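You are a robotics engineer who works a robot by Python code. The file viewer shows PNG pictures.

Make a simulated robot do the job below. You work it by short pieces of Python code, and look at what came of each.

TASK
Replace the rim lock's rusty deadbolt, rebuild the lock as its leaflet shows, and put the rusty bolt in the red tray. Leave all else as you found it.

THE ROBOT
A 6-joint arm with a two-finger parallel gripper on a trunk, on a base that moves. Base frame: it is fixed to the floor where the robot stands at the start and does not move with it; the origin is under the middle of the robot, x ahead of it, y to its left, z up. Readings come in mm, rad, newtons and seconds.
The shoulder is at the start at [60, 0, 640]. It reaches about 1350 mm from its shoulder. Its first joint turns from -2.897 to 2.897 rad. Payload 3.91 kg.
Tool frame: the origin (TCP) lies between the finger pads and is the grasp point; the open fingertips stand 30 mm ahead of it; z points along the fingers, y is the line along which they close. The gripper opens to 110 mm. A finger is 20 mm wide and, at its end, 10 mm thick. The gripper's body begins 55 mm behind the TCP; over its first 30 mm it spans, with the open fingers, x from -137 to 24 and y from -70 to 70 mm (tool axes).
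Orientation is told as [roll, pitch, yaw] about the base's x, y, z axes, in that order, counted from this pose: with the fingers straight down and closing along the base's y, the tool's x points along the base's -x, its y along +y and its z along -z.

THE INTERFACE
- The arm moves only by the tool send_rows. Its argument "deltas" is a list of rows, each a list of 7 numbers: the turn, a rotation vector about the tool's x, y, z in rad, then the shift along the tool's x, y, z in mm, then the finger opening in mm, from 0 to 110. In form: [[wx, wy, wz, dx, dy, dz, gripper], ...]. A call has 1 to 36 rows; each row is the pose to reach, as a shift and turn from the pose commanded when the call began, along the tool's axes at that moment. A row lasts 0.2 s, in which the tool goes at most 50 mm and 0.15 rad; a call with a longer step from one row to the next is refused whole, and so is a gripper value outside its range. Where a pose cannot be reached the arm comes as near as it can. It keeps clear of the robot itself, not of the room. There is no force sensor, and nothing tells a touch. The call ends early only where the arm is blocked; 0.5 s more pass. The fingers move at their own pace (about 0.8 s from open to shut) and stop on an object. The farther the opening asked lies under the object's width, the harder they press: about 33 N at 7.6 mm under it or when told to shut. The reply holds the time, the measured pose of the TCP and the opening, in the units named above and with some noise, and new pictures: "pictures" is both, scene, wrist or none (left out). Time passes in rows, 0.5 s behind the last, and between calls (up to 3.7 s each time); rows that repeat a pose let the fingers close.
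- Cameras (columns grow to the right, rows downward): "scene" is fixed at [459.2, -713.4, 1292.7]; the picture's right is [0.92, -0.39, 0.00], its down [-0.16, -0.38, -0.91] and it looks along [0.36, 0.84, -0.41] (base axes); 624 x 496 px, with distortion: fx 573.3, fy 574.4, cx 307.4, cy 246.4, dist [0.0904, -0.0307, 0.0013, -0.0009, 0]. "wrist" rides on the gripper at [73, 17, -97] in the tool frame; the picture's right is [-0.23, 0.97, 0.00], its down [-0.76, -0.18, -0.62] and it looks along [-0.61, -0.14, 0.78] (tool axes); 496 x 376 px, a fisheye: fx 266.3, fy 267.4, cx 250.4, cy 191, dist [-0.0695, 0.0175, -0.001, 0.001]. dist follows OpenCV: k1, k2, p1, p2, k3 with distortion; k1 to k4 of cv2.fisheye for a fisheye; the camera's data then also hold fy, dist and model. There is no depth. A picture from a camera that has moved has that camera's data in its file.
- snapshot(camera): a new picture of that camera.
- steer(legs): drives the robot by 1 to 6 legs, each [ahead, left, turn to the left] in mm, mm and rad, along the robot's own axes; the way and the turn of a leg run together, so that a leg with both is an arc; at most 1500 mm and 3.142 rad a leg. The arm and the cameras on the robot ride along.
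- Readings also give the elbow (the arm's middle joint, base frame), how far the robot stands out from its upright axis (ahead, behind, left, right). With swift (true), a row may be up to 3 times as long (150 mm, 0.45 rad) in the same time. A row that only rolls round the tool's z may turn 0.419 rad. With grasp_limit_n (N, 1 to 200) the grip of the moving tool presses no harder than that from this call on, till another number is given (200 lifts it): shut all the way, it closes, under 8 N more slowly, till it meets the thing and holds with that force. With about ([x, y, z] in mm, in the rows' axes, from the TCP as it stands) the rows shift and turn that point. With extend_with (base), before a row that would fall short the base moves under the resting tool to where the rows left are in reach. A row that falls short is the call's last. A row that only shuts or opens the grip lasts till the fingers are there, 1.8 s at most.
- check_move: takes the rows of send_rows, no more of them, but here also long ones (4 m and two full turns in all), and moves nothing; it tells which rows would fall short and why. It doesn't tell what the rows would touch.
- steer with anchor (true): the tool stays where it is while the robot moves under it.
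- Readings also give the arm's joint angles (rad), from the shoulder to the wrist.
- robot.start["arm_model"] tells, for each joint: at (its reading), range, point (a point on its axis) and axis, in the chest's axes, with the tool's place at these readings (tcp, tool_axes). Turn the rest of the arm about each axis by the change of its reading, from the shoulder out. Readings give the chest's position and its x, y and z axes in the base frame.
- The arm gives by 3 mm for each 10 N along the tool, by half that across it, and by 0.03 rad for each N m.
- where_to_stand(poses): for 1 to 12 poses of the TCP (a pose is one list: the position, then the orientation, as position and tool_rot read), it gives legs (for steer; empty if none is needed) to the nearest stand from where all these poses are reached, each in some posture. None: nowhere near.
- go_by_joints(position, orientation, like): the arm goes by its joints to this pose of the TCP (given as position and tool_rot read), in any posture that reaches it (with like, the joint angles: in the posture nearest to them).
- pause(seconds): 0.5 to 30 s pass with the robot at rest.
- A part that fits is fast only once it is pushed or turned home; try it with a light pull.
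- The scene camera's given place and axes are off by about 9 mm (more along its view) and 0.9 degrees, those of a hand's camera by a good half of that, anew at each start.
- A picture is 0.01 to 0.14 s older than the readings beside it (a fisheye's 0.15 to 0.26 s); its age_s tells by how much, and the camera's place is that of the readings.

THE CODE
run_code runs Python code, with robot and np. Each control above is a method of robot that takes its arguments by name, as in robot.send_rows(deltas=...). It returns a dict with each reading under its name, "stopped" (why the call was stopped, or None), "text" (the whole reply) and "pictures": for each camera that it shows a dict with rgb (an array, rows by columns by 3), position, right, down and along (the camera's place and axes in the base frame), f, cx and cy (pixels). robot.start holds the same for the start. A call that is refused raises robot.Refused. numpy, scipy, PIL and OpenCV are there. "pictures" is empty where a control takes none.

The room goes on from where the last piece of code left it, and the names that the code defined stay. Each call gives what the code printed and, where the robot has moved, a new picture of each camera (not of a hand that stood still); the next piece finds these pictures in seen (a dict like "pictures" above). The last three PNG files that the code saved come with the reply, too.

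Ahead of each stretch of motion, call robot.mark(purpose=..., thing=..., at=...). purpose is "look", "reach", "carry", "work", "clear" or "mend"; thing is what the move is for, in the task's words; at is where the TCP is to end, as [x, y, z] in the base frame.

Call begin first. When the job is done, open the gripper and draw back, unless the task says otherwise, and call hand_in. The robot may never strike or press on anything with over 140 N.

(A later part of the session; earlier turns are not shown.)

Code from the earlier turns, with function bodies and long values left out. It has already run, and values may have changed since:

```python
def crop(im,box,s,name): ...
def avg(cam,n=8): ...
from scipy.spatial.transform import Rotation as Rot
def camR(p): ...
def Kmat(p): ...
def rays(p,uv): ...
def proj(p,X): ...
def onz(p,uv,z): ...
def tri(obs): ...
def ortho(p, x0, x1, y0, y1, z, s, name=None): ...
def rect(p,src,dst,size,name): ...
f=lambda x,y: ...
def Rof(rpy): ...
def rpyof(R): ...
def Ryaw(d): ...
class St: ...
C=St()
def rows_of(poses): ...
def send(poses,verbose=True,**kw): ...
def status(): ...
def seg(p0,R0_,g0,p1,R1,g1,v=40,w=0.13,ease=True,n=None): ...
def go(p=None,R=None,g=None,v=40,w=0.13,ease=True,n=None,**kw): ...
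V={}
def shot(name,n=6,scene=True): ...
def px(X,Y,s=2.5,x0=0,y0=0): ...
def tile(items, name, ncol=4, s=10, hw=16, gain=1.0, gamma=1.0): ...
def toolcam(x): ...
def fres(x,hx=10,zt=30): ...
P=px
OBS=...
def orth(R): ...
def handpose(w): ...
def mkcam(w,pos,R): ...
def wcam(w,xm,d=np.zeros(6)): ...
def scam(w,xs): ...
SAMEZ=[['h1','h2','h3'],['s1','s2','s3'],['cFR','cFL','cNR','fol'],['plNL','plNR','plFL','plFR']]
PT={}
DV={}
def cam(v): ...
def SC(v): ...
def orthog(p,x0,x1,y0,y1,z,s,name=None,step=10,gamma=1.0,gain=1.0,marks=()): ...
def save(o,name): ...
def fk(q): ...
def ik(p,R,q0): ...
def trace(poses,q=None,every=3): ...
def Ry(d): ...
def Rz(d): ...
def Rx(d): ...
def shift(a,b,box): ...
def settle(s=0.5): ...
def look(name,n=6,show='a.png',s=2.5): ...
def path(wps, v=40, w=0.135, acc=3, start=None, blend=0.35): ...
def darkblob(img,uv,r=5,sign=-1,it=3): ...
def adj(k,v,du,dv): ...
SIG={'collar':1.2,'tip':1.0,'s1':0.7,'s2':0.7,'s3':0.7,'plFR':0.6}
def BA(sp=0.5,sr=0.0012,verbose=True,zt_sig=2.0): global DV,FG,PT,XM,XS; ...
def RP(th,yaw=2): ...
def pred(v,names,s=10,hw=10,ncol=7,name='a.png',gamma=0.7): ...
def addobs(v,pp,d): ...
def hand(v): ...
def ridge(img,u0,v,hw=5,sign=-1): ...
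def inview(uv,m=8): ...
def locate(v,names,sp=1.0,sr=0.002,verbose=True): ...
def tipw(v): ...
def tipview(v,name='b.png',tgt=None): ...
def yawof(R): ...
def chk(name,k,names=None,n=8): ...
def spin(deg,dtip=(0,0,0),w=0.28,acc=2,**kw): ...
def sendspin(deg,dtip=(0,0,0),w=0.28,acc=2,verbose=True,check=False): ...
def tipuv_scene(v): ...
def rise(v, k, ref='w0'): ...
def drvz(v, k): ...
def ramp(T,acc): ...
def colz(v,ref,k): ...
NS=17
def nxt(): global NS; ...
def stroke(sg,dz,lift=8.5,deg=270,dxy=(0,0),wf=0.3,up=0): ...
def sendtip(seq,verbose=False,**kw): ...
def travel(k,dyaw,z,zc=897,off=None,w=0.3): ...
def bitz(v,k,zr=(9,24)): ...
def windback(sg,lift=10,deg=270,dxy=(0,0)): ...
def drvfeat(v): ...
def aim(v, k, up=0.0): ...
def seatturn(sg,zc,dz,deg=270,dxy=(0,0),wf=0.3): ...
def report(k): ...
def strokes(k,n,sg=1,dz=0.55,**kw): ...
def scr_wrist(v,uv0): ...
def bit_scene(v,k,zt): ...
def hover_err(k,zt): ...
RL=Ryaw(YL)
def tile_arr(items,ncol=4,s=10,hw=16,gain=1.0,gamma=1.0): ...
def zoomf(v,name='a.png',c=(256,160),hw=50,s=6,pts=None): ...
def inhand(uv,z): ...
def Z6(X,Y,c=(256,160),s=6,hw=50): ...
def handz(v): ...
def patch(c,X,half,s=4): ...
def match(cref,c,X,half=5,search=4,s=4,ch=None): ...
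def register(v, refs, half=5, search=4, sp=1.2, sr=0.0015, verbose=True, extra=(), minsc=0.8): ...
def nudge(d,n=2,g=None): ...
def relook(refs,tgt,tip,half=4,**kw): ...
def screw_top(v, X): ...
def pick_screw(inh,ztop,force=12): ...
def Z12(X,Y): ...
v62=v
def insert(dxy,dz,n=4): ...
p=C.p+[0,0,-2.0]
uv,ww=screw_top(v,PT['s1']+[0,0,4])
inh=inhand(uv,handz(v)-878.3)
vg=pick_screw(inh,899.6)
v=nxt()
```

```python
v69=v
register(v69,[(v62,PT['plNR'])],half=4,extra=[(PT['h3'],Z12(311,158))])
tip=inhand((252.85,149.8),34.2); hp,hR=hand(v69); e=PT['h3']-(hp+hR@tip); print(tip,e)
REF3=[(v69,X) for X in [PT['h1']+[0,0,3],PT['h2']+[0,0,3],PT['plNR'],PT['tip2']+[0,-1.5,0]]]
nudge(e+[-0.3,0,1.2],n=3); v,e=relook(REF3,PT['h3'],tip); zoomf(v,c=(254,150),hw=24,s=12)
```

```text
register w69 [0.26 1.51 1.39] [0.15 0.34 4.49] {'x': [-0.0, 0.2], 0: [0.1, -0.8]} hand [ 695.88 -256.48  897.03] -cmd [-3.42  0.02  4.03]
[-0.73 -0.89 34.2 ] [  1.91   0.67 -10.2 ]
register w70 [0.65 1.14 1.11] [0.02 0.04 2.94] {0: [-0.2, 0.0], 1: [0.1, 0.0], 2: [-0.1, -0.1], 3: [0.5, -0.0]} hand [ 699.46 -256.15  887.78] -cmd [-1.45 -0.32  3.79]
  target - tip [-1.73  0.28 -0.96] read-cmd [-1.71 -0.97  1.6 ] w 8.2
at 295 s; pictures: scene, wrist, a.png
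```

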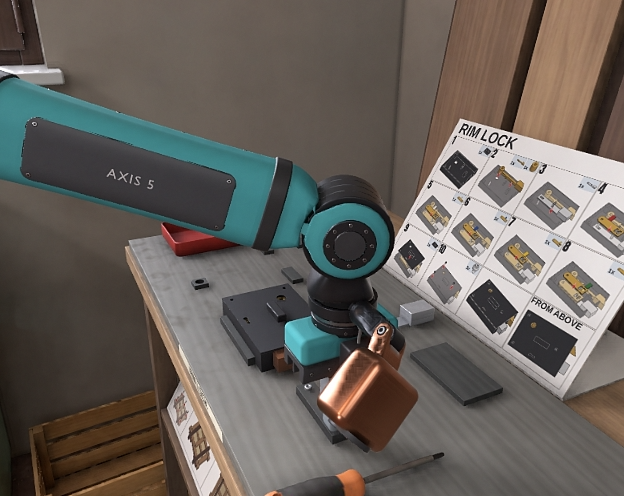

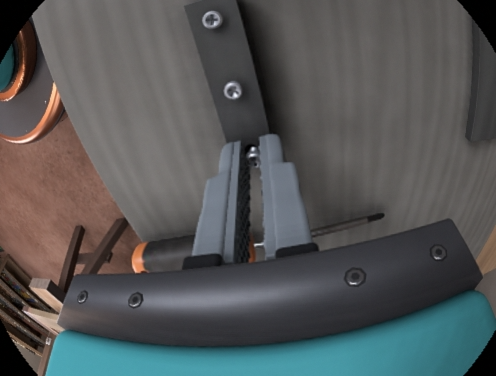

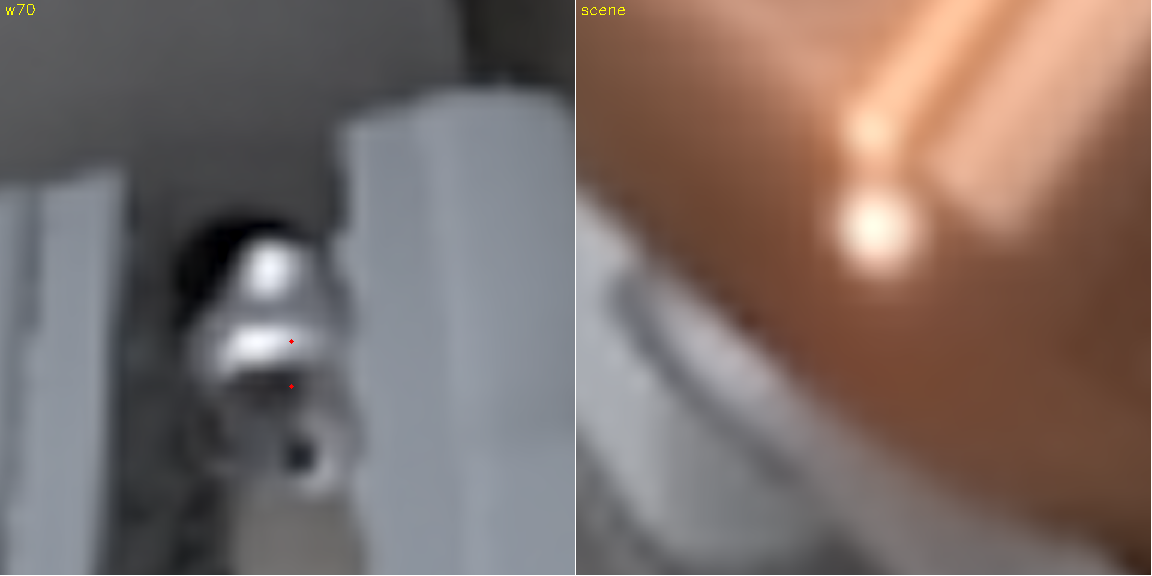

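```python
def jac(q):
    J=np.zeros((6,7)); p0,R_=fk(q)
    for i in [0,1,3,4,5,6]:
        q2=np.array(q,float); q2[i]+=1e-4; p1,R1=fk(q2); J[:3,i]=(p1-p0)/1e-4; J[3:,i]=Rot.from_matrix(R1@R_.T).as_rotvec()/1e-4
    return J[:,[0,1,3,4,5,6]]
prev=None
for k in ['w%d'%i for i in range(50,NS+1)]:
    w=V[k]; cp,cR=w['cmd']; hp,hR=handpose(w); rp,rR=w['read']
    p=0.5*(hp+rp+[-0.5,-1.1,0.4]) if k not in DV else 0.5*(hand(k)[0]+0.5*(hp+rp+[-0.5,-1.1,0.4]))
    er=0.5*(Rot.from_matrix(hR@cR.T).as_rotvec()+Rot.from_matrix(rR@cR.T).as_rotvec())
    J=jac(w['q']); eq=np.linalg.solve(J,np.r_[p-cp-[-0.5,-0.8,1.2],er]); qc=ik(cp,cR,w['q'])
    dq=(qc-prev)[[0,1,3,4,5,6]] if prev is not None else np.zeros(6); prev=qc
    print(k,'err',(p-cp).round(1),'joint err',(eq*1e3).round(1),'dq cmd',(dq*1e3).round(1),'q-qc',((np.array(w['q'])-qc)[[0,1,3,4,5,6]]*1e3).round(1))
print(jac(V[v]['q'])[:3])
```

```text
w50 err [-1.9 -0.2  2.6] joint err [-0.9 -3.   0.9 -0.9  1.5 -1.8] dq cmd [0. 0. 0. 0. 0. 0.] q-qc [ -3.2 -12.7   3.3  -1.9   3.8   1.1]
w51 err [-1.1 -1.5  1.7] joint err [ 1.3 -0.5 -0.4  0.5  2.8 -5.1] dq cmd [  2.8   9.8  30.1  -0.  -39.9  -2.8] q-qc [-1.  -9.5  1.2  2.1  7.7 -3.1]
w52 err [-1.  -2.4  2.1] joint err [ 2.7 -0.2 -1.4  0.6  3.6 -7.8] dq cmd [-0.4 -0.9  1.1 -0.  -0.2  0.4] q-qc [-0.6 -8.6  0.1  2.1  7.9 -3.4]
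w53 err [-0.2 -2.2  0.6] joint err [ 2.   1.7 -1.   0.   1.6 -6.3] dq cmd [-0.  -1.4 -5.7  0.   7.1 -0. ] q-qc [-0.6 -7.2 -0.2  2.1  5.8 -3.4]
w54 err [-0.5 -2.4  2.9] joint err [ 2.2  0.8 -4.1 -0.5  5.4 -7. ] dq cmd [ 161.     3.4   11.2   -0.   -14.7 -161. ] q-qc [ 2.4 -7.6 -2.4  2.1  9.5 -6.5]
w55 err [-0.2 -1.4  1.6] joint err [ 0.7  1.5 -2.7 -0.1  3.8 -5.7] dq cmd [ -1.3   3.7  10.4  -0.  -14.2   1.3] q-qc [ 0.7 -7.4 -0.9  2.1  6.6 -3.8]
w56 err [-0.6 -1.3  1.5] joint err [ 0.7  0.8 -1.6 -0.1  3.5 -5.7] dq cmd [ 2.3  0.   1.5 -0.  -1.5 -2.3] q-qc [-0.6 -9.4  1.7  2.1  6.1 -3.5]
w57 err [-0.6 -1.8  2. ] joint err [ 1.4  0.6 -2.3 -0.4  3.8 -6. ] dq cmd [ -0.2   3.    7.2  -0.  -10.2   0.2] q-qc [-0.4 -9.4  1.5  0.1  6.3 -3.6]
w58 err [-0.4 -1.4  3. ] joint err [ 0.6  0.4 -3.9 -0.7  5.7 -3.9] dq cmd [ 0.   0.4  1.4 -0.  -1.8  0. ] q-qc [-1.4 -9.8  0.1  0.1  8.1 -1.6]
w59 err [ 1.5 -1.   0.8] joint err [ 0.4  4.2 -4.5  0.1  2.6 -5.5] dq cmd [-334.    36.7 -103.5    0.    66.8  333.9] q-qc [-1.5 -4.5 -3.4  0.1  7.2 -0.6]
w60 err [ 0.2 -1.1  1.7] joint err [ 0.2  1.  -2.2 -1.1  1.3 -4.8] dq cmd [  0.4   0.2  19.1  -0.  -19.3  -0.4] q-qc [-1.9 -9.6  0.5  0.1  3.5 -0.2]
w61 err [-3.1 -1.5  2. ] joint err [ 0.3 -3.5  2.9 -1.8  4.  -4.5] dq cmd [-0.  -1.5 -6.4  0.   7.9 -0. ] q-qc [ -1.9 -10.1   4.    0.1   6.6  -2.2]
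w62 err [-2.1 -0.4  1.2] joint err [ 0.3 -1.7  2.1  0.1  2.9 -4.8] dq cmd [ 383.8  -21.3   47.7   -0.   -26.4 -383.8] q-qc [-1.7 -9.8  4.3  0.1  5.  -2.4]
w63 err [-2.  -0.3  2.6] joint err [-0.  -2.1  0.  -0.3  5.  -4.6] dq cmd [  1.6   6.    5.   -0.  -11.1  -1.6] q-qc [ 0.7 -9.9  3.2  0.1  7.  -1.8]
w64 err [-1.8 -0.6  3.6] joint err [-0.2 -2.6 -1.2 -1.8  5.3 -4.6] dq cmd [ -0.4   2.1  10.4  -0.  -12.6   0.4] q-qc [  1.2 -11.    1.8   0.1   7.6  -4.2]
w65 err [-2.1 -1.2  4.5] joint err [ 1.  -3.5 -1.7 -1.6  5.5 -5.5] dq cmd [ 0.   0.8  2.7 -0.  -3.5  0. ] q-qc [ -0.8 -11.8  -0.9   0.1  11.1  -2.2]
w66 err [-1.5 -1.6  1.1] joint err [ 0.8 -1.1  1.5 -1.1  1.4 -5.5] dq cmd [-388.3 -128.    92.2    0.    35.8  388.3] q-qc [ 0.4 -7.9 -1.1  0.1  6.4 -3.5]
w67 err [-1.6 -1.8  2.2] joint err [ 1.6 -0.3 -1.6 -0.1  7.9 -6.6] dq cmd [ -0.6   3.6  15.3  -0.  -18.9   0.6] q-qc [-3.  -7.5 -0.4  0.1 10.3 -0.1]
w68 err [-1.2 -0.6  1.8] joint err [-0.3  0.7 -1.9  0.4  7.1 -3.9] dq cmd [ 0.1 -0.6 -7.8  0.   8.3 -0.1] q-qc [-3.1 -6.9 -3.7  0.1 12.   0. ]
w69 err [-3.7 -0.7  3.3] joint err [ 1.1 -3.8  0.8 -1.9  8.8 -5. ] dq cmd [ 436.1  140.4 -149.     0.     8.6 -436.1] q-qc [  0.8 -13.3   4.4  -1.9  10.3  -3.9]
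w70 err [-1.8 -1.   3.1] joint err [ 0.7 -0.8 -2.5 -1.1  8.5 -4.4] dq cmd [ -1.8   5.4   9.9  -0.  -15.3   1.8] q-qc [ 0.6 -9.7 -0.5 -1.9  9.6 -2.6]
[[-256.22  231.88 -301.85   72.76 -190.28    0.04]
 [-636.78  -93.11  121.29  181.43   76.29    0.04]
 [   0.   -686.35 -535.93   -0.33   -0.09   -0.  ]]
at 295 s; pictures: none, as the robot has not moved
```

```python
nudge([-1.4,0.2,0],n=1); v,e=relook(REF3,PT['h3'],tip); zoomf(v,c=(254,150),hw=24,s=12)
```

```text
register w71 [-0.31  0.12  0.65] [0.02 0.29 4.49] {0: [-0.1, 0.0], 1: [0.0, 0.1], 2: [-0.0, -0.2], 3: [0.2, 0.0]} hand [ 698.61 -256.16  887.42] -cmd [-0.91 -0.53  3.42]
  target - tip [-0.81  0.33 -0.59] read-cmd [-0.21 -0.67  1.8 ] w 8.2
at 296 s; pictures: scene, wrist, a.png
```

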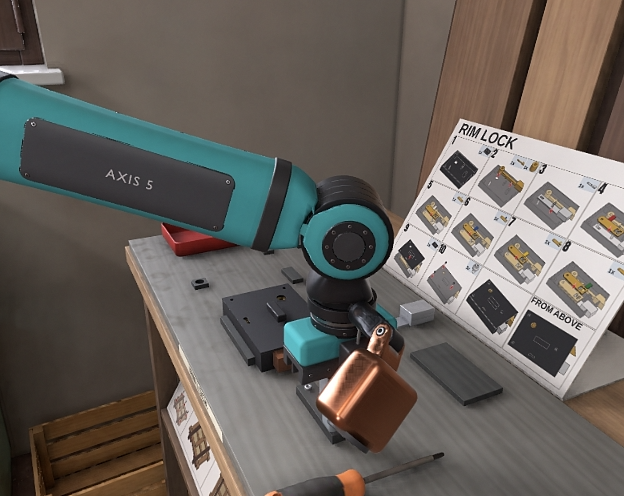

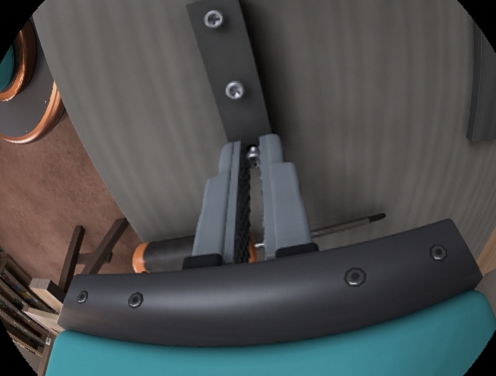

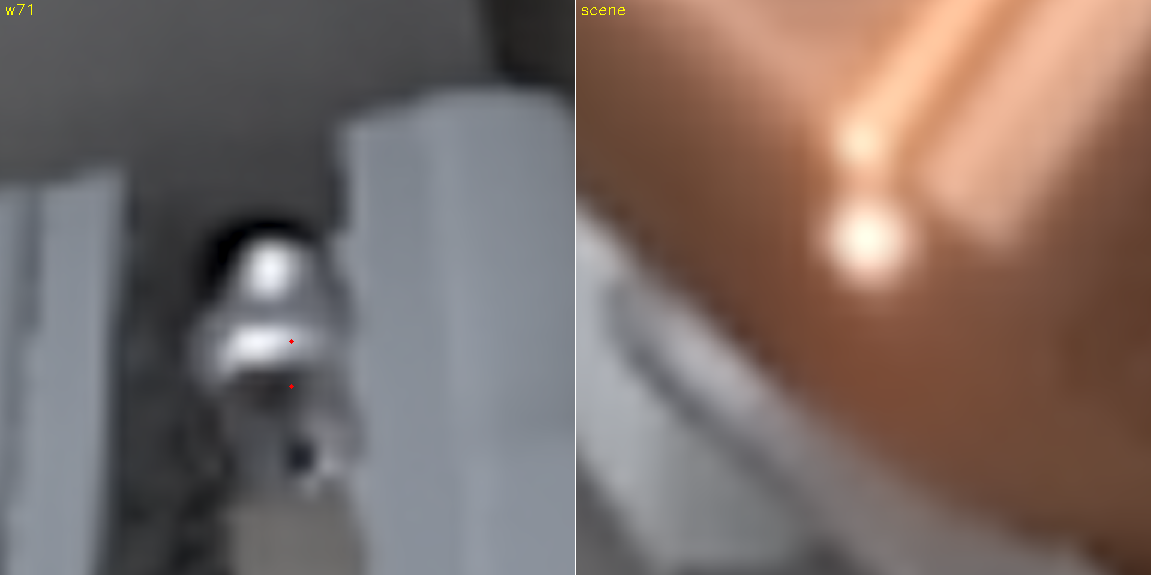

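```python
insert((-0.6,0.2),-5.8); v,e=relook(REF3,PT['h3'],tip); zoomf(v,c=(254,150),hw=24,s=12)
```

```text
register w72 [ 1.17 -0.43  1.25] [-0.15  0.28  4.98] {0: [-0.1, 0.0], 1: [0.0, 0.1], 2: [-0.1, -0.2], 3: [0.3, 0.1]} hand [ 697.93 -256.05  883.67] -cmd [-0.98 -0.63  5.47]
  target - tip [-0.36  0.24  3.16] read-cmd [-0.41  0.23  3.3 ] w 8.2
at 297 s; pictures: scene, wrist, a.png
```

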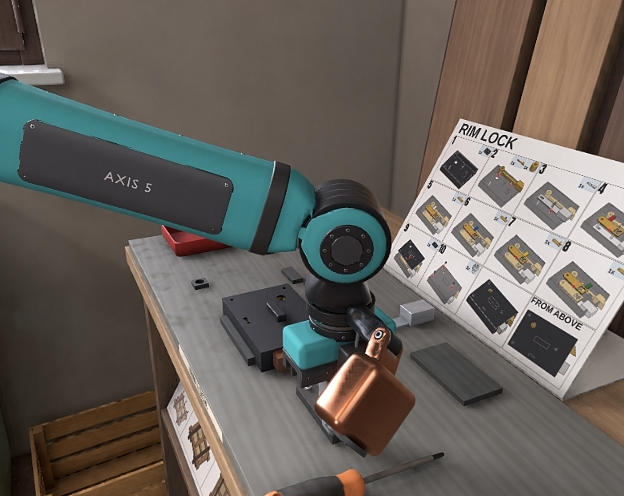

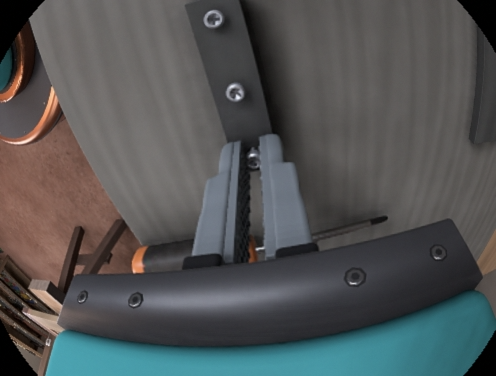

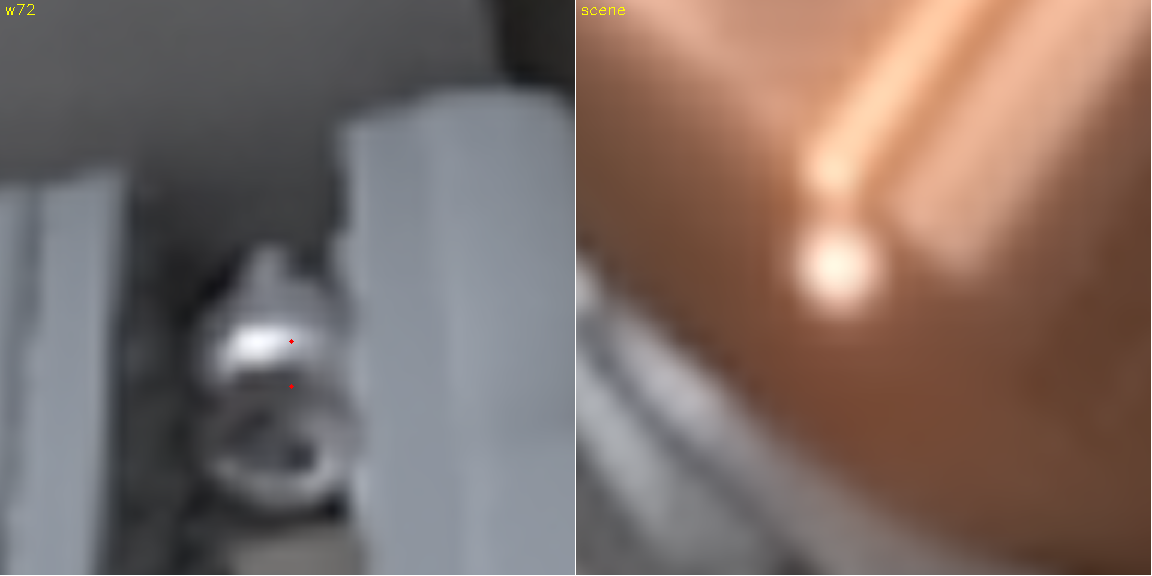

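```python
send([(C.p,RL,18)],verbose=False)
v=nxt(); shot(v,6); v_s1rest=v; zoomf(v,'b.png',c=(254,150),hw=24,s=12)
GRIP=np.mean([PT[k] for k in ('gA','gB','gC','gD')],0); print(GRIP)
robot.mark(purpose='reach',thing='lock cover',at=[710,-35,902])
send(path([(C.p+[0,0,25],RL,20),([702,-170,925],RL,24),([710,-48,928],RL,26),([710.5,-35,916],RL,26)],v=40,acc=2))
v=nxt(); look(v,n=10,show='a.png'); vcov=v
```

```text
[709.36 -36.77 882.16]
t 300.8 cmd [710.5 -35.  916. ] err [-1.  -2.1  1.6] rerr(mrad) [-3.   0.9  1.1] w 26.3 q [0.058, 0.103, 0.0, 1.735, -0.003, 1.3, 1.477]
w74 hand [709.57 -38.55 916.49] -cmd [-0.93 -3.55  0.49] rot [-5.4 -0.5  4.8] read-cmd [-1.  -2.   1.6] w 26.3
at 301 s; pictures: scene, wrist, b.png, a.png
```

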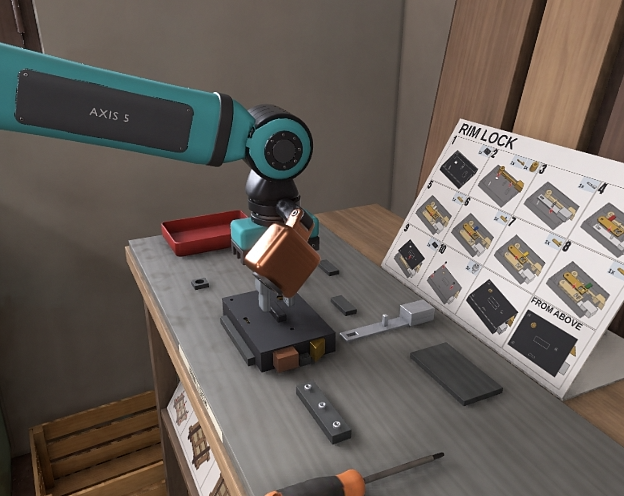

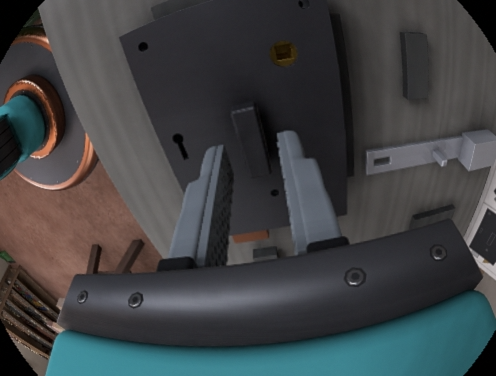

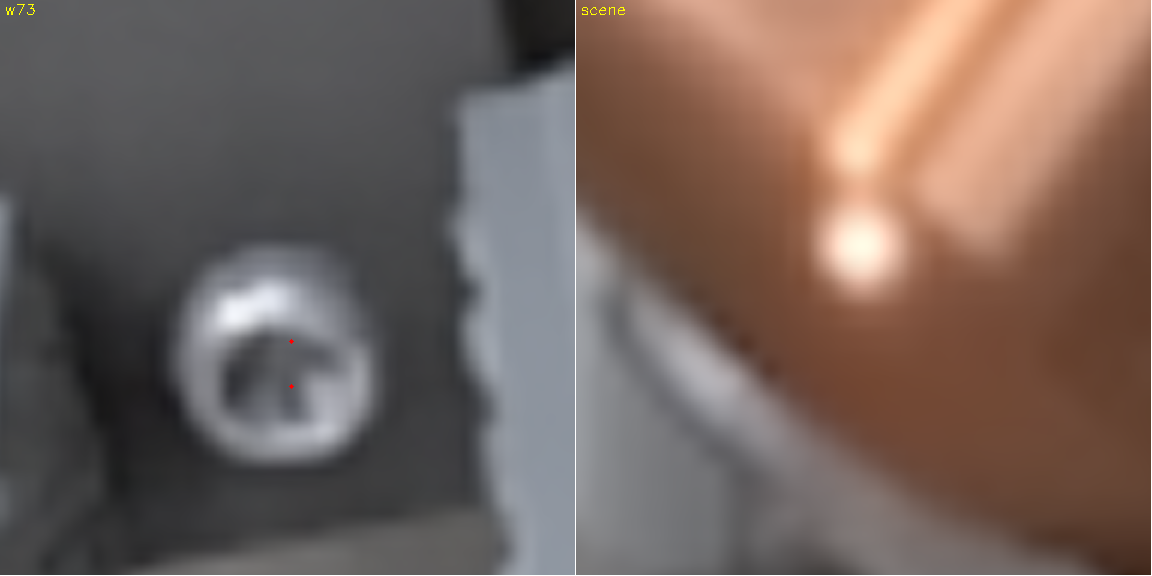

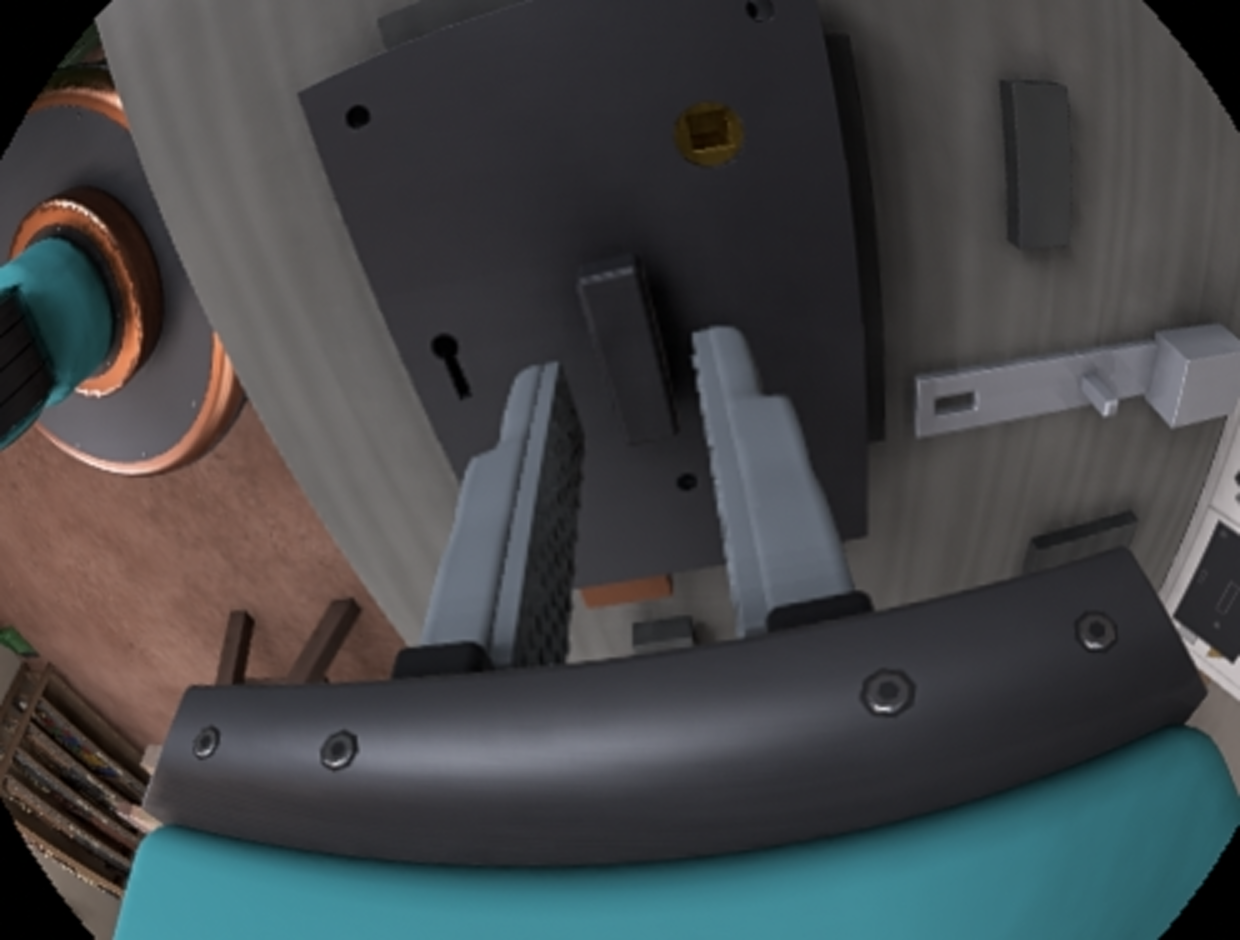

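```python
f=V[vcov]['f32']; Sx=V[vcov]['S']['f32']
OBS['o1']={vcov:darkblob(f,P(357,116),8)}
OBS['o2']={vcov:P(760,8),'w66':darkblob(V['w66']['f32'],(392,119),7)}
OBS['o3']={vcov:darkblob(f,P(686,481),7)}
S72=avg('scene',10)
for k,s_ in (('o1','s1'),('o2','s2'),('o3','s3')):
    X=PT[s_].copy(); X[2]=871.3; uv=proj(SC(vcov),X)[0]
    if k!='o2': OBS[k]['S']=darkblob(V['w72']['S']['f32'],tuple(uv),4)
    else: OBS[k]['S']=darkblob(V['w72']['S']['f32'],tuple(uv),3)
OBS['key'][vcov]=P(445,347); OBS['fol'][vcov]=P(709,133); OBS['cFR'][vcov]=P(867,537)
OBS['cNL']={vcov:P(299,93),'w59':P(259,411),'w66':Z6(116,103),'S':P(160,200,7,200,270)}
OBS['cFL']['w59']=P(667,295); OBS['key']['w59']=P(400,592); OBS['ring']['w59']=P(148,47); OBS['fol']['w66']=(369,159); OBS['cFL']['w66']=(409,97)
OBS['plNL'][vcov]=P(1033,551); OBS['plFL'][vcov]=P(1137,521); OBS['gA'][vcov]=P(580,279); OBS['gD'][vcov]=P(635,266)
prs=[(k,a) for k in OBS for a in OBS[k] if a in (vcov,'w59','w66') or k in ('o1','o2','o3','cNL')]
tile([((V['w72']['S'] if a=='S' else V[a])['f32'],OBS[k][a],k+' '+a) for k,a in prs],'a.png',ncol=7,s=10,hw=10,gamma=0.6)
```

```text
at 301 s; pictures: a.png
```

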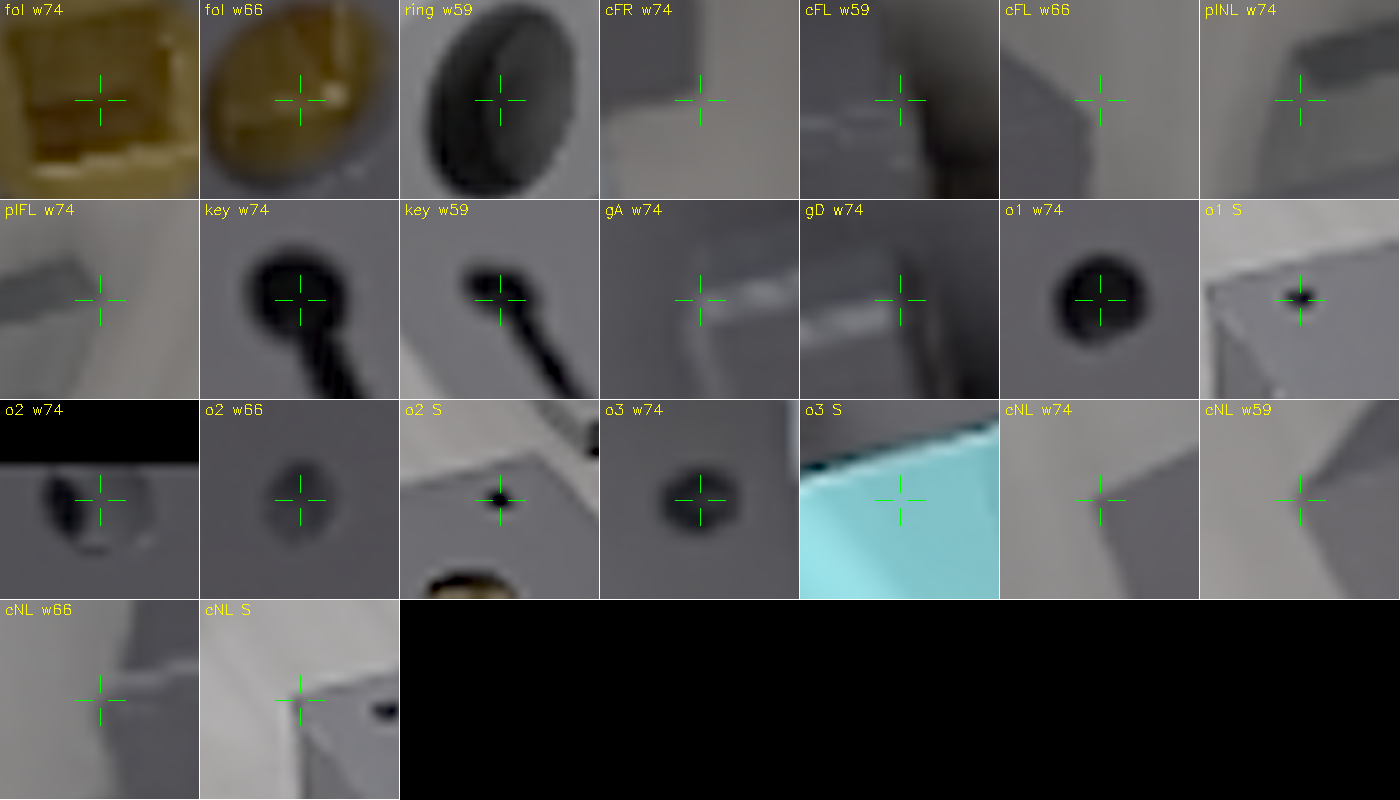

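```python
adj('cFL','w59',1.8,2.4); adj('cFL','w66',-0.7,2.0); adj('plNL',vcov,0.6,-1.0); adj('key',vcov,-0.3,-0.4); adj('key','w59',-0.2,-0.9); adj('gA',vcov,-0.8,0.5); adj('gD',vcov,0,1.3); adj('o2',vcov,0,-0.3); adj('cNL',vcov,-0.7,0); adj('cNL','w66',-0.3,0.2); adj('cNL','S',-0.5,-0.3); adj('fol','w66',-0.5,-0.3)
X=PT['s3'].copy(); X[2]=871.3; OBS['o3']['S']=darkblob(V['w66']['S']['f32'],tuple(proj(SC(vcov),X)[0]),4)
SAMEZ[2]+=['o1','o2','o3','cNL']
for k in ('o1','o2','o3'): SIG[k]=0.3
BA()
cs=np.array([PT[k] for k in ('cNL','cFL','cFR','cNR')]); LC=cs.mean(0)
ex=(cs[1]-cs[0]+cs[2]-cs[3]); ey=(cs[0]-cs[3]+cs[1]-cs[2]); LY=np.degrees((np.arctan2(ex[1],ex[0])*110+np.arctan2(-ey[0],ey[1])*160)/270)
print(LC,LY,np.linalg.norm(ex)/2,np.linalg.norm(ey)/2)
def toL(X): return (np.array(X)-[LC[0],LC[1],0])@Rz(LY)
def frL(X): return np.array(X,float)@Rz(LY).T+[LC[0],LC[1],0]
for k in ['cNL','cFL','cFR','cNR','o1','o2','o3','s1','s2','s3','fol','key','gA','gB','gC','gD','h1','h2','h3','plNL','plNR','plFL','plFR']: print(k,toL(PT[k]),end='; ')
print(); print('hand',hand(vcov)[0],toL(hand(vcov)[0]),yawof(hand(vcov)[1]))
```

```text
mount [-4.21 -2.07  5.69] [2.44 1.1  6.59] sd [0.25 0.22 0.56] [1.27 1.58 1.13] finger [ 9.5  27.51] [0.1  0.52]
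scene [3.19 4.62 6.94] [ 4.38 -4.57 -9.36]
SF [ 0.15 -0.85  0.16 -0.98 -0.28 -0.57 -0.77 -0.46  0.92 -0.06 -0.16 -1.  ]
w0 rms 0.23 [] (array([-0.29, -0.31, -0.07]), array([-0.21,  0.27, -0.31]))
w1 rms 0.37 [('collar', [0.9, 1.3])] (array([-1.62,  0.03,  1.05]), array([ 1.62, -1.81, -0.97]))
w10 rms 0.27 [] (array([ 0.06, -0.25, -0.01]), array([-0.7 , -0.18, -0.04]))
w2 rms 0.37 [] (array([-0.34, -0.07,  0.8 ]), array([-0.2 , -0.74,  0.21]))
w3 rms 0.45 [('plNL', [0.2, -1.1])] (array([-1.21,  5.87, -0.26]), array([-2.93,  0.68,  0.68]))
w4b rms 0.3 [] (array([-1.5 , -0.29, -0.66]), array([-0.34,  0.14,  0.3 ]))
w5 rms 0.1 [] (array([ 0.3 , -0.05,  0.1 ]), array([ 0.05, -0.  , -0.19]))
w50 rms 0.27 [] (array([-0.79,  1.38, -0.21]), array([ 0.17,  0.26, -0.03]))
w59 rms 0.46 [('key', [0.9, 0.1])] (array([-0.89, -0.55,  0.07]), array([-0.05,  0.11,  0.47]))
w6 rms 0.09 [] (array([ 0.76, -0.22, -0.25]), array([-0.24, -0.06, -0.57]))
w66 rms 0.3 [] (array([1.82, 0.08, 0.9 ]), array([ 0.08, -0.21,  0.79]))
w7 rms 0.18 [] (array([0.87, 0.74, 1.07]), array([ 0.64, -0.33, -0.32]))
w74 rms 0.3 [] (array([0.21, 0.99, 0.36]), array([ 0.1 , -0.36, -0.81]))
w8 rms 0.19 [] (array([-0.05, -0.19, -0.01]), array([ 0.24,  0.13, -0.25]))
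S rms 0.32 [('plNL', [-0.1, -1.3])] 
h1 [ 694.34 -184.46  852.5 ]; h2 [ 695.51 -220.49  852.49]; h3 [ 696.71 -256.51  852.5 ]; s1 [663.27  32.51 874.14]; s2 [749.15  35.64 874.13]; s3 [715.47 -79.67 874.11]; fol [734.18   8.96 871.03]; ring [642.21 153.37 848.89]; cFR [ 766.8  -111.84  871.04]; cFL [761.06  47.74 871.07]; cNR [ 657.59 -115.72  871.13]; plNL [ 854.1  -164.37  846.85]; plNR [ 858.8  -272.94  846.9 ]; plFL [ 914.04 -161.87  847.11]; plFR [ 918.12 -270.98  847.06]; collar [ 823.14 -370.37  851.18]; tip [ 720.98 -371.85  845.97]; tip2 [ 784.66 -332.65  846.39]; key [665.61 -27.55 871.17]; gA [702.52 -15.2  881.56]; gB [704.03 -57.35 881.6 ]; gC [715.25 -57.56 881.62]; gD [714.16 -14.95 881.58]; o1 [663.24  31.91 871.06]; o2 [749.04  35.56 871.11]; o3 [715.6  -79.18 871.28]; cNL [651.19  43.27 870.99]; 
[709.16 -34.14 871.06] 2.181885713739971 109.62308983723891 159.40412682008497
cNL [-54.98  79.56 870.99]; cFL [ 54.98  79.84 871.07]; cFR [ 54.64 -79.85 871.04]; cNR [-54.64 -79.56 871.13]; o1 [-43.37  67.75 871.06]; o2 [ 42.5   68.13 871.11]; o3 [  4.72 -45.25 871.28]; s1 [-43.32  68.35 874.14]; s2 [ 42.62  68.2  874.13]; s3 [  4.57 -45.74 874.11]; fol [ 26.64  42.12 871.03]; key [-43.27   8.24 871.17]; gA [ -5.91  19.17 881.56]; gB [ -6.01 -23.   881.6 ]; gC [  5.19 -23.64 881.62]; gD [  5.73  18.98 881.58]; h1 [ -20.54 -149.65  852.5 ]; h2 [ -20.73 -185.7   852.49]; h3 [ -20.91 -221.74  852.5 ]; plNL [ 139.88 -135.65  846.85]; plNR [ 140.44 -244.32  846.9 ]; plFL [ 199.87 -135.44  847.11]; plFR [ 199.79 -244.63  847.06]; 
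hand [709.78 -37.56 916.85] [  0.49  -3.44 916.85] -87.66991280239786
at 301 s; pictures: none, as the robot has not moved
```

```python
RL=Ryaw(LY-90-0.15)
p=np.array([C.p[0]-0.1,C.p[1]+2.3,900.8])
send(path([(p+[0,0,4],RL,22),(p,RL,21)],v=10,acc=2)+[(p,RL,0)],grasp_limit_n=30)
v=nxt(); look(v,show=None); vcg=v
REFC=[(vcov,PT[k]) for k in ('o1','key','fol','cNL','cFR')]
register(v,REFC,half=6); COVER_CMD=C.p.copy()
robot.mark(purpose='carry',thing='lock cover',at=[887,-217,880])
nudge([0.5,0,7],n=3); v=nxt(); look(v); zoomf(v,'b.png',hw=100,s=3)
```

```text
t 303.7 cmd [710.4 -32.7 900.8] err [-1.5  1.  -0.2] rerr(mrad) [-3.1  1.9  2.3] w 13.6 q [0.049, 0.106, 0.0, 1.759, -0.003, 1.274, 1.485]
w75 hand [708.5  -33.25 901.97] -cmd [-1.9  -0.55  1.17] rot [-4.9  0.8  2.7] read-cmd [-1.4  1.2 -0.2] w 13.6
register w75 [ 0.82 -0.59 -0.6 ] [0.26 0.13 2.34] {0: [0.0, -0.0], 1: [-0.0, -0.1], 3: [-0.1, 0.3], 4: [0.2, -0.1]} hand [709.31 -33.84 901.37] -cmd [-1.09 -1.14  0.57]
w76 hand [708.69 -34.22 909.87] -cmd [-2.21 -1.52  2.07] rot [-3.4  1.6  3.6] read-cmd [-1.2  0.8  2.6] w 13.6
at 306 s; pictures: scene, wrist, a.png, b.png
```

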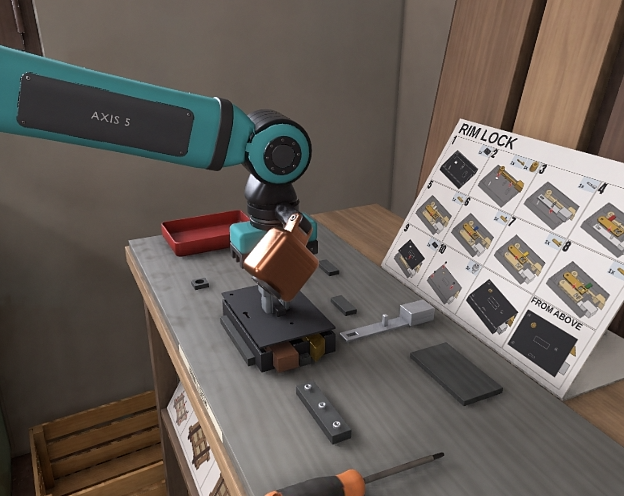

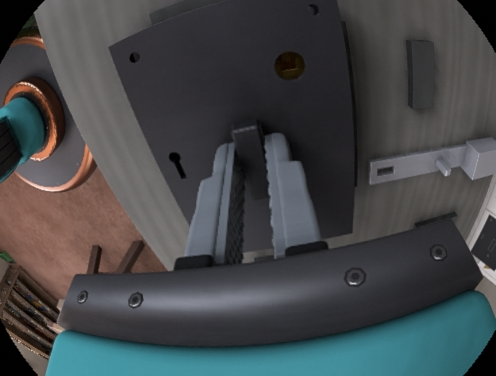

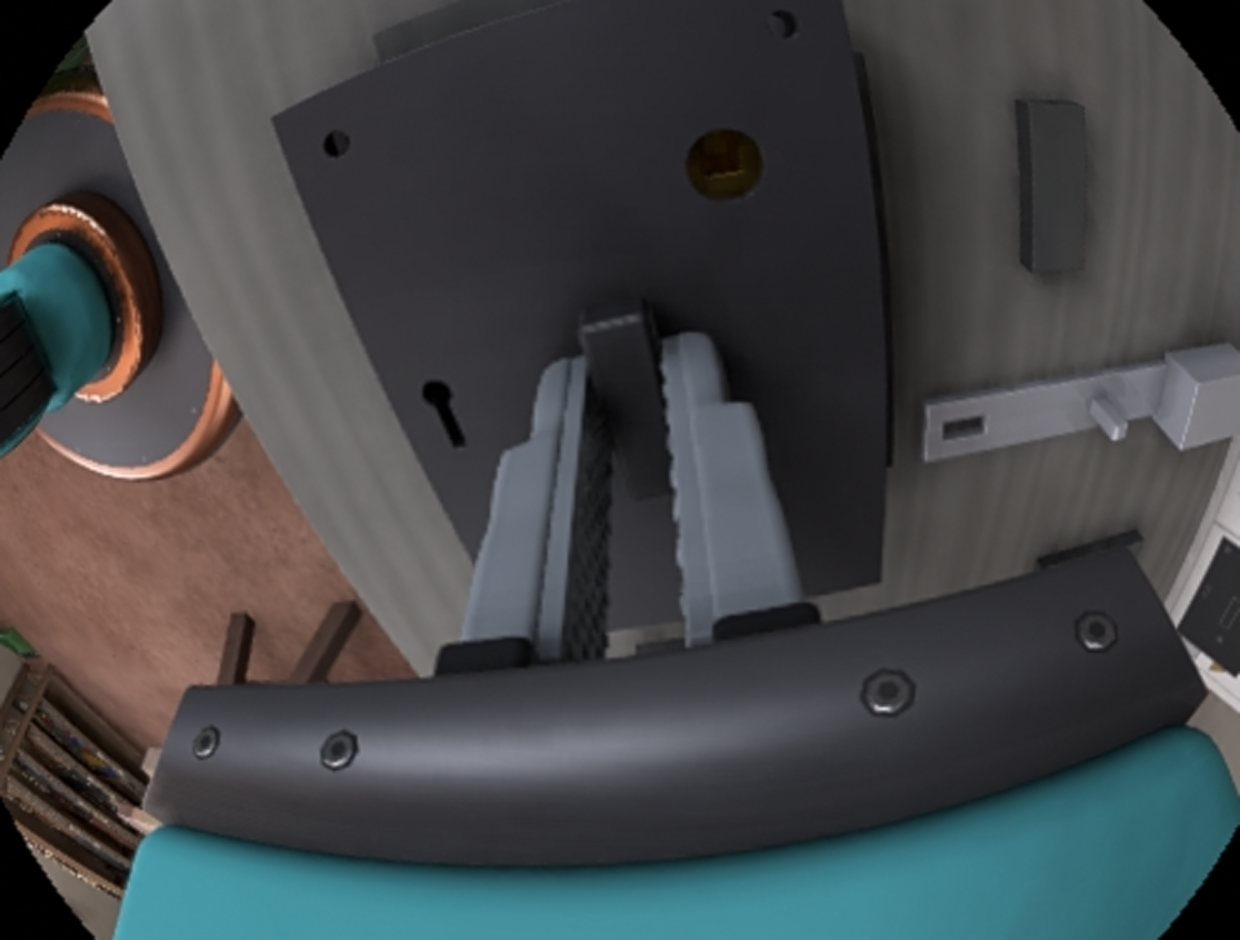

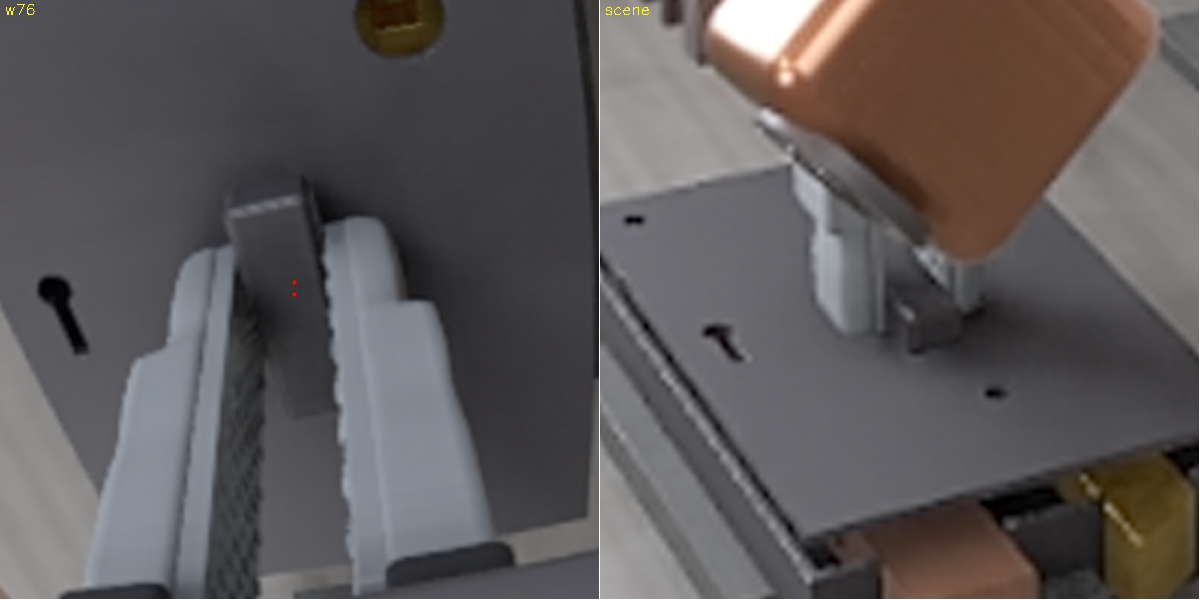

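```python
Sc=SC('w0')
bl=onz(Sc,(381.3,266),841)[0]; br=onz(Sc,(563,400),841)[0]; tl,e=tri([(Sc,(460,118.5)),(cam('w8'),P(165,60))]); print(toL(bl),toL(br),toL(tl),e)
REST=frL([170,-190,847]); print(REST)
dcmd=COVER_CMD-np.array([LC[0],LC[1],871.06])
tg=np.array([REST[0]+dcmd[0],REST[1]+dcmd[1],0])
send(path([(C.p+[0,0,22],RL,0),(tg+[-15,12,925],RL,0),(tg+[0,0,886],RL,0)],v=35,acc=3))
v=nxt(); look(v,n=8); crop(V[v]['S']['rgb'],(205,265,355,385),8,'b.png')
```

```text
[257.33 118.64 841.  ] [ 256.18 -286.46  841.  ] [ 421.56  146.23 1086.83] [array([-0.6, -0.4]), array([ 0.4, -0. ])]
[ 886.27 -217.53  847.  ]
t 309.0 cmd [ 887.51 -216.09  886.  ] err [-0.71  1.29 -1.3 ] rerr(mrad) [-0.1  4.   3.3] w 13.6 q [0.253, 0.456, 0.0, 1.302, -0.003, 1.381, 1.279]
w77 hand [ 885.59 -214.88  885.62] -cmd [-1.92  1.21 -0.38] rot [-3.8  2.7  5.1] read-cmd [-0.41  1.69 -1.2 ] w 13.6
at 310 s; pictures: scene, wrist, a.png, b.png
```

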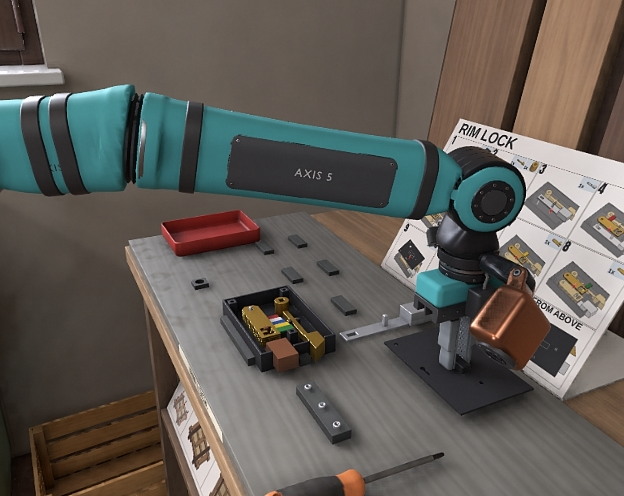

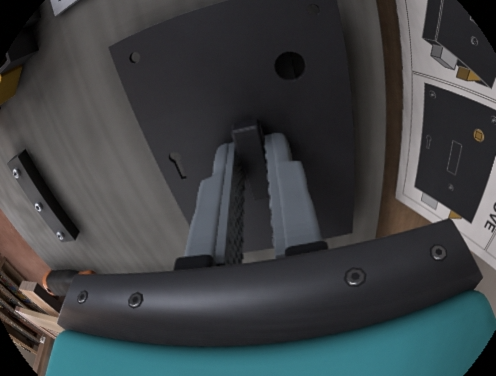

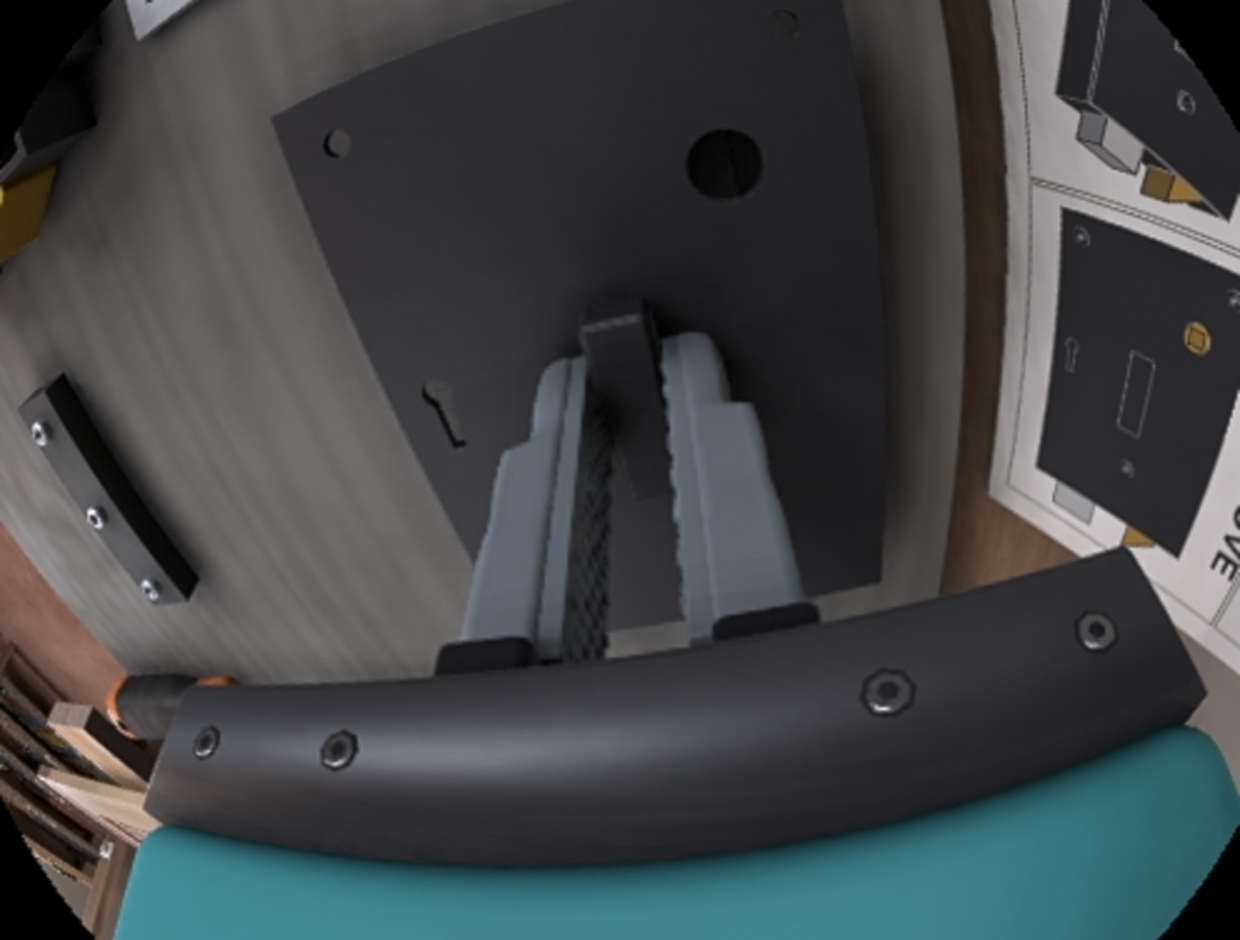

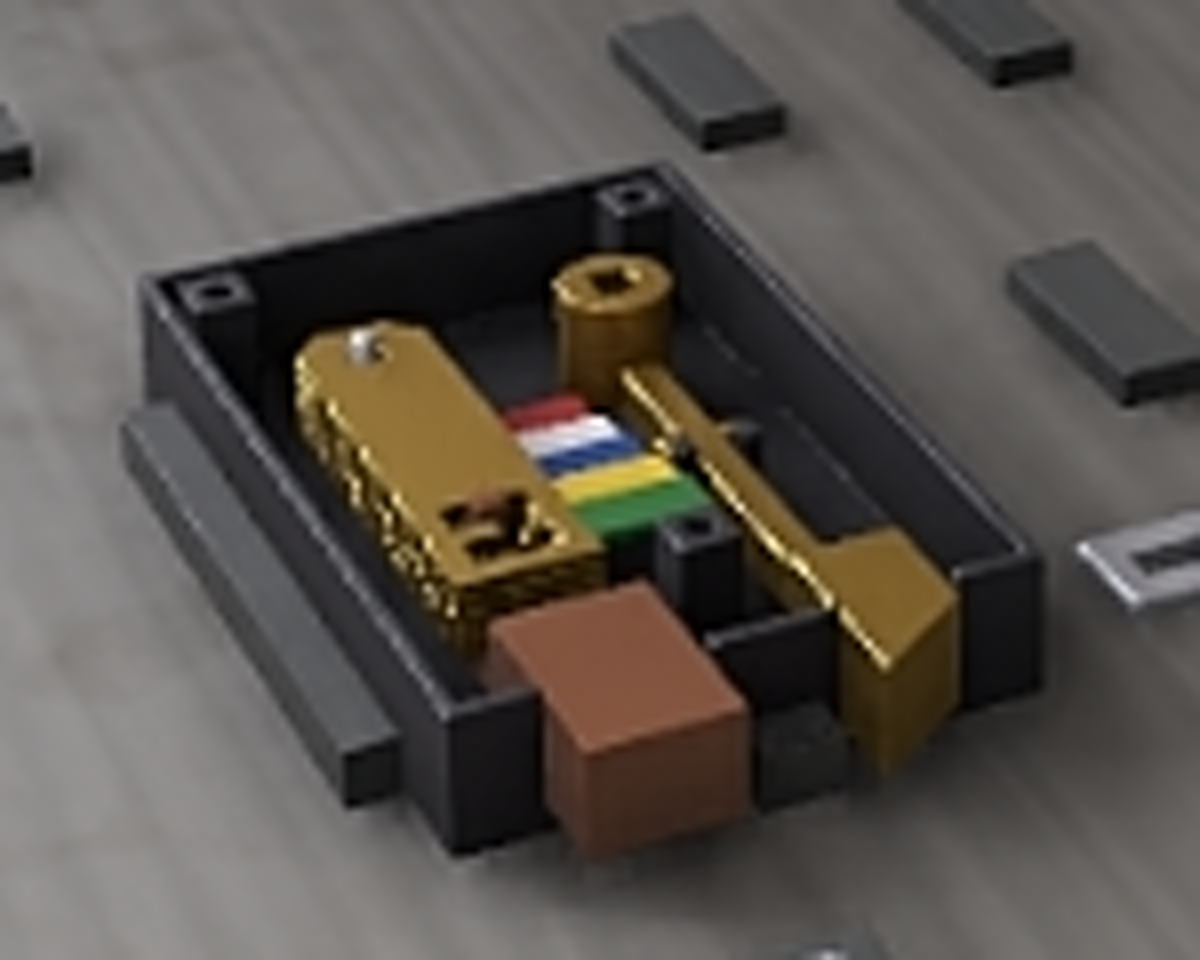

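```python
Sopen=avg('scene',24)
p=C.p+[0,0,-8.2]
send(seg(C.p,RL,0,p,RL,0,n=3),verbose=True)
send([(p,RL,22)],verbose=True); v=nxt(); look(v,n=8,show=None); vrest=v; REST_CMD=C.p.copy()
robot.mark(purpose='reach',thing='green lever',at=[686,-25,892])
tg=frL([-23,12,925])
send(path([(C.p+[0,0,30],RL,24),([800,-130,930],RL,30),(tg+[0,0,0],RL,40)],v=40,acc=3))
v=nxt(); look(v,n=12); vopen=v
```

```text
t 310.4 cmd [ 887.51 -216.09  877.8 ] err [-0.91  1.19  4.2 ] rerr(mrad) [-2.1  2.9  3.3] w 13.6 q [0.255, 0.457, 0.0, 1.307, -0.003, 1.374, 1.279]
t 311.0 cmd [ 887.51 -216.09  877.8 ] err [-0.91 -1.11  3.7 ] rerr(mrad) [-1.   1.   4.3] w 21.7 q [0.257, 0.457, 0.0, 1.307, 0.0, 1.372, 1.276]
w78 hand [ 886.42 -216.9   881.65] -cmd [-1.09 -0.81  3.85] rot [-3.2  1.1  3.5] read-cmd [-1.01 -1.11  3.7 ] w 21.7
t 315.2 cmd [685.72 -23.02 925.  ] err [-1.72 -1.68  0.4 ] rerr(mrad) [-1.   1.  -0.7] w 39.9 q [0.038, 0.059, 0.0, 1.77, -0.002, 1.311, 1.499]
w79 hand [684.15 -24.59 925.39] -cmd [-1.57 -1.56  0.39] rot [-3.3  3.6  1.6] read-cmd [-1.72 -1.78  0.4 ] w 39.9
at 316 s; pictures: scene, wrist, a.png
```

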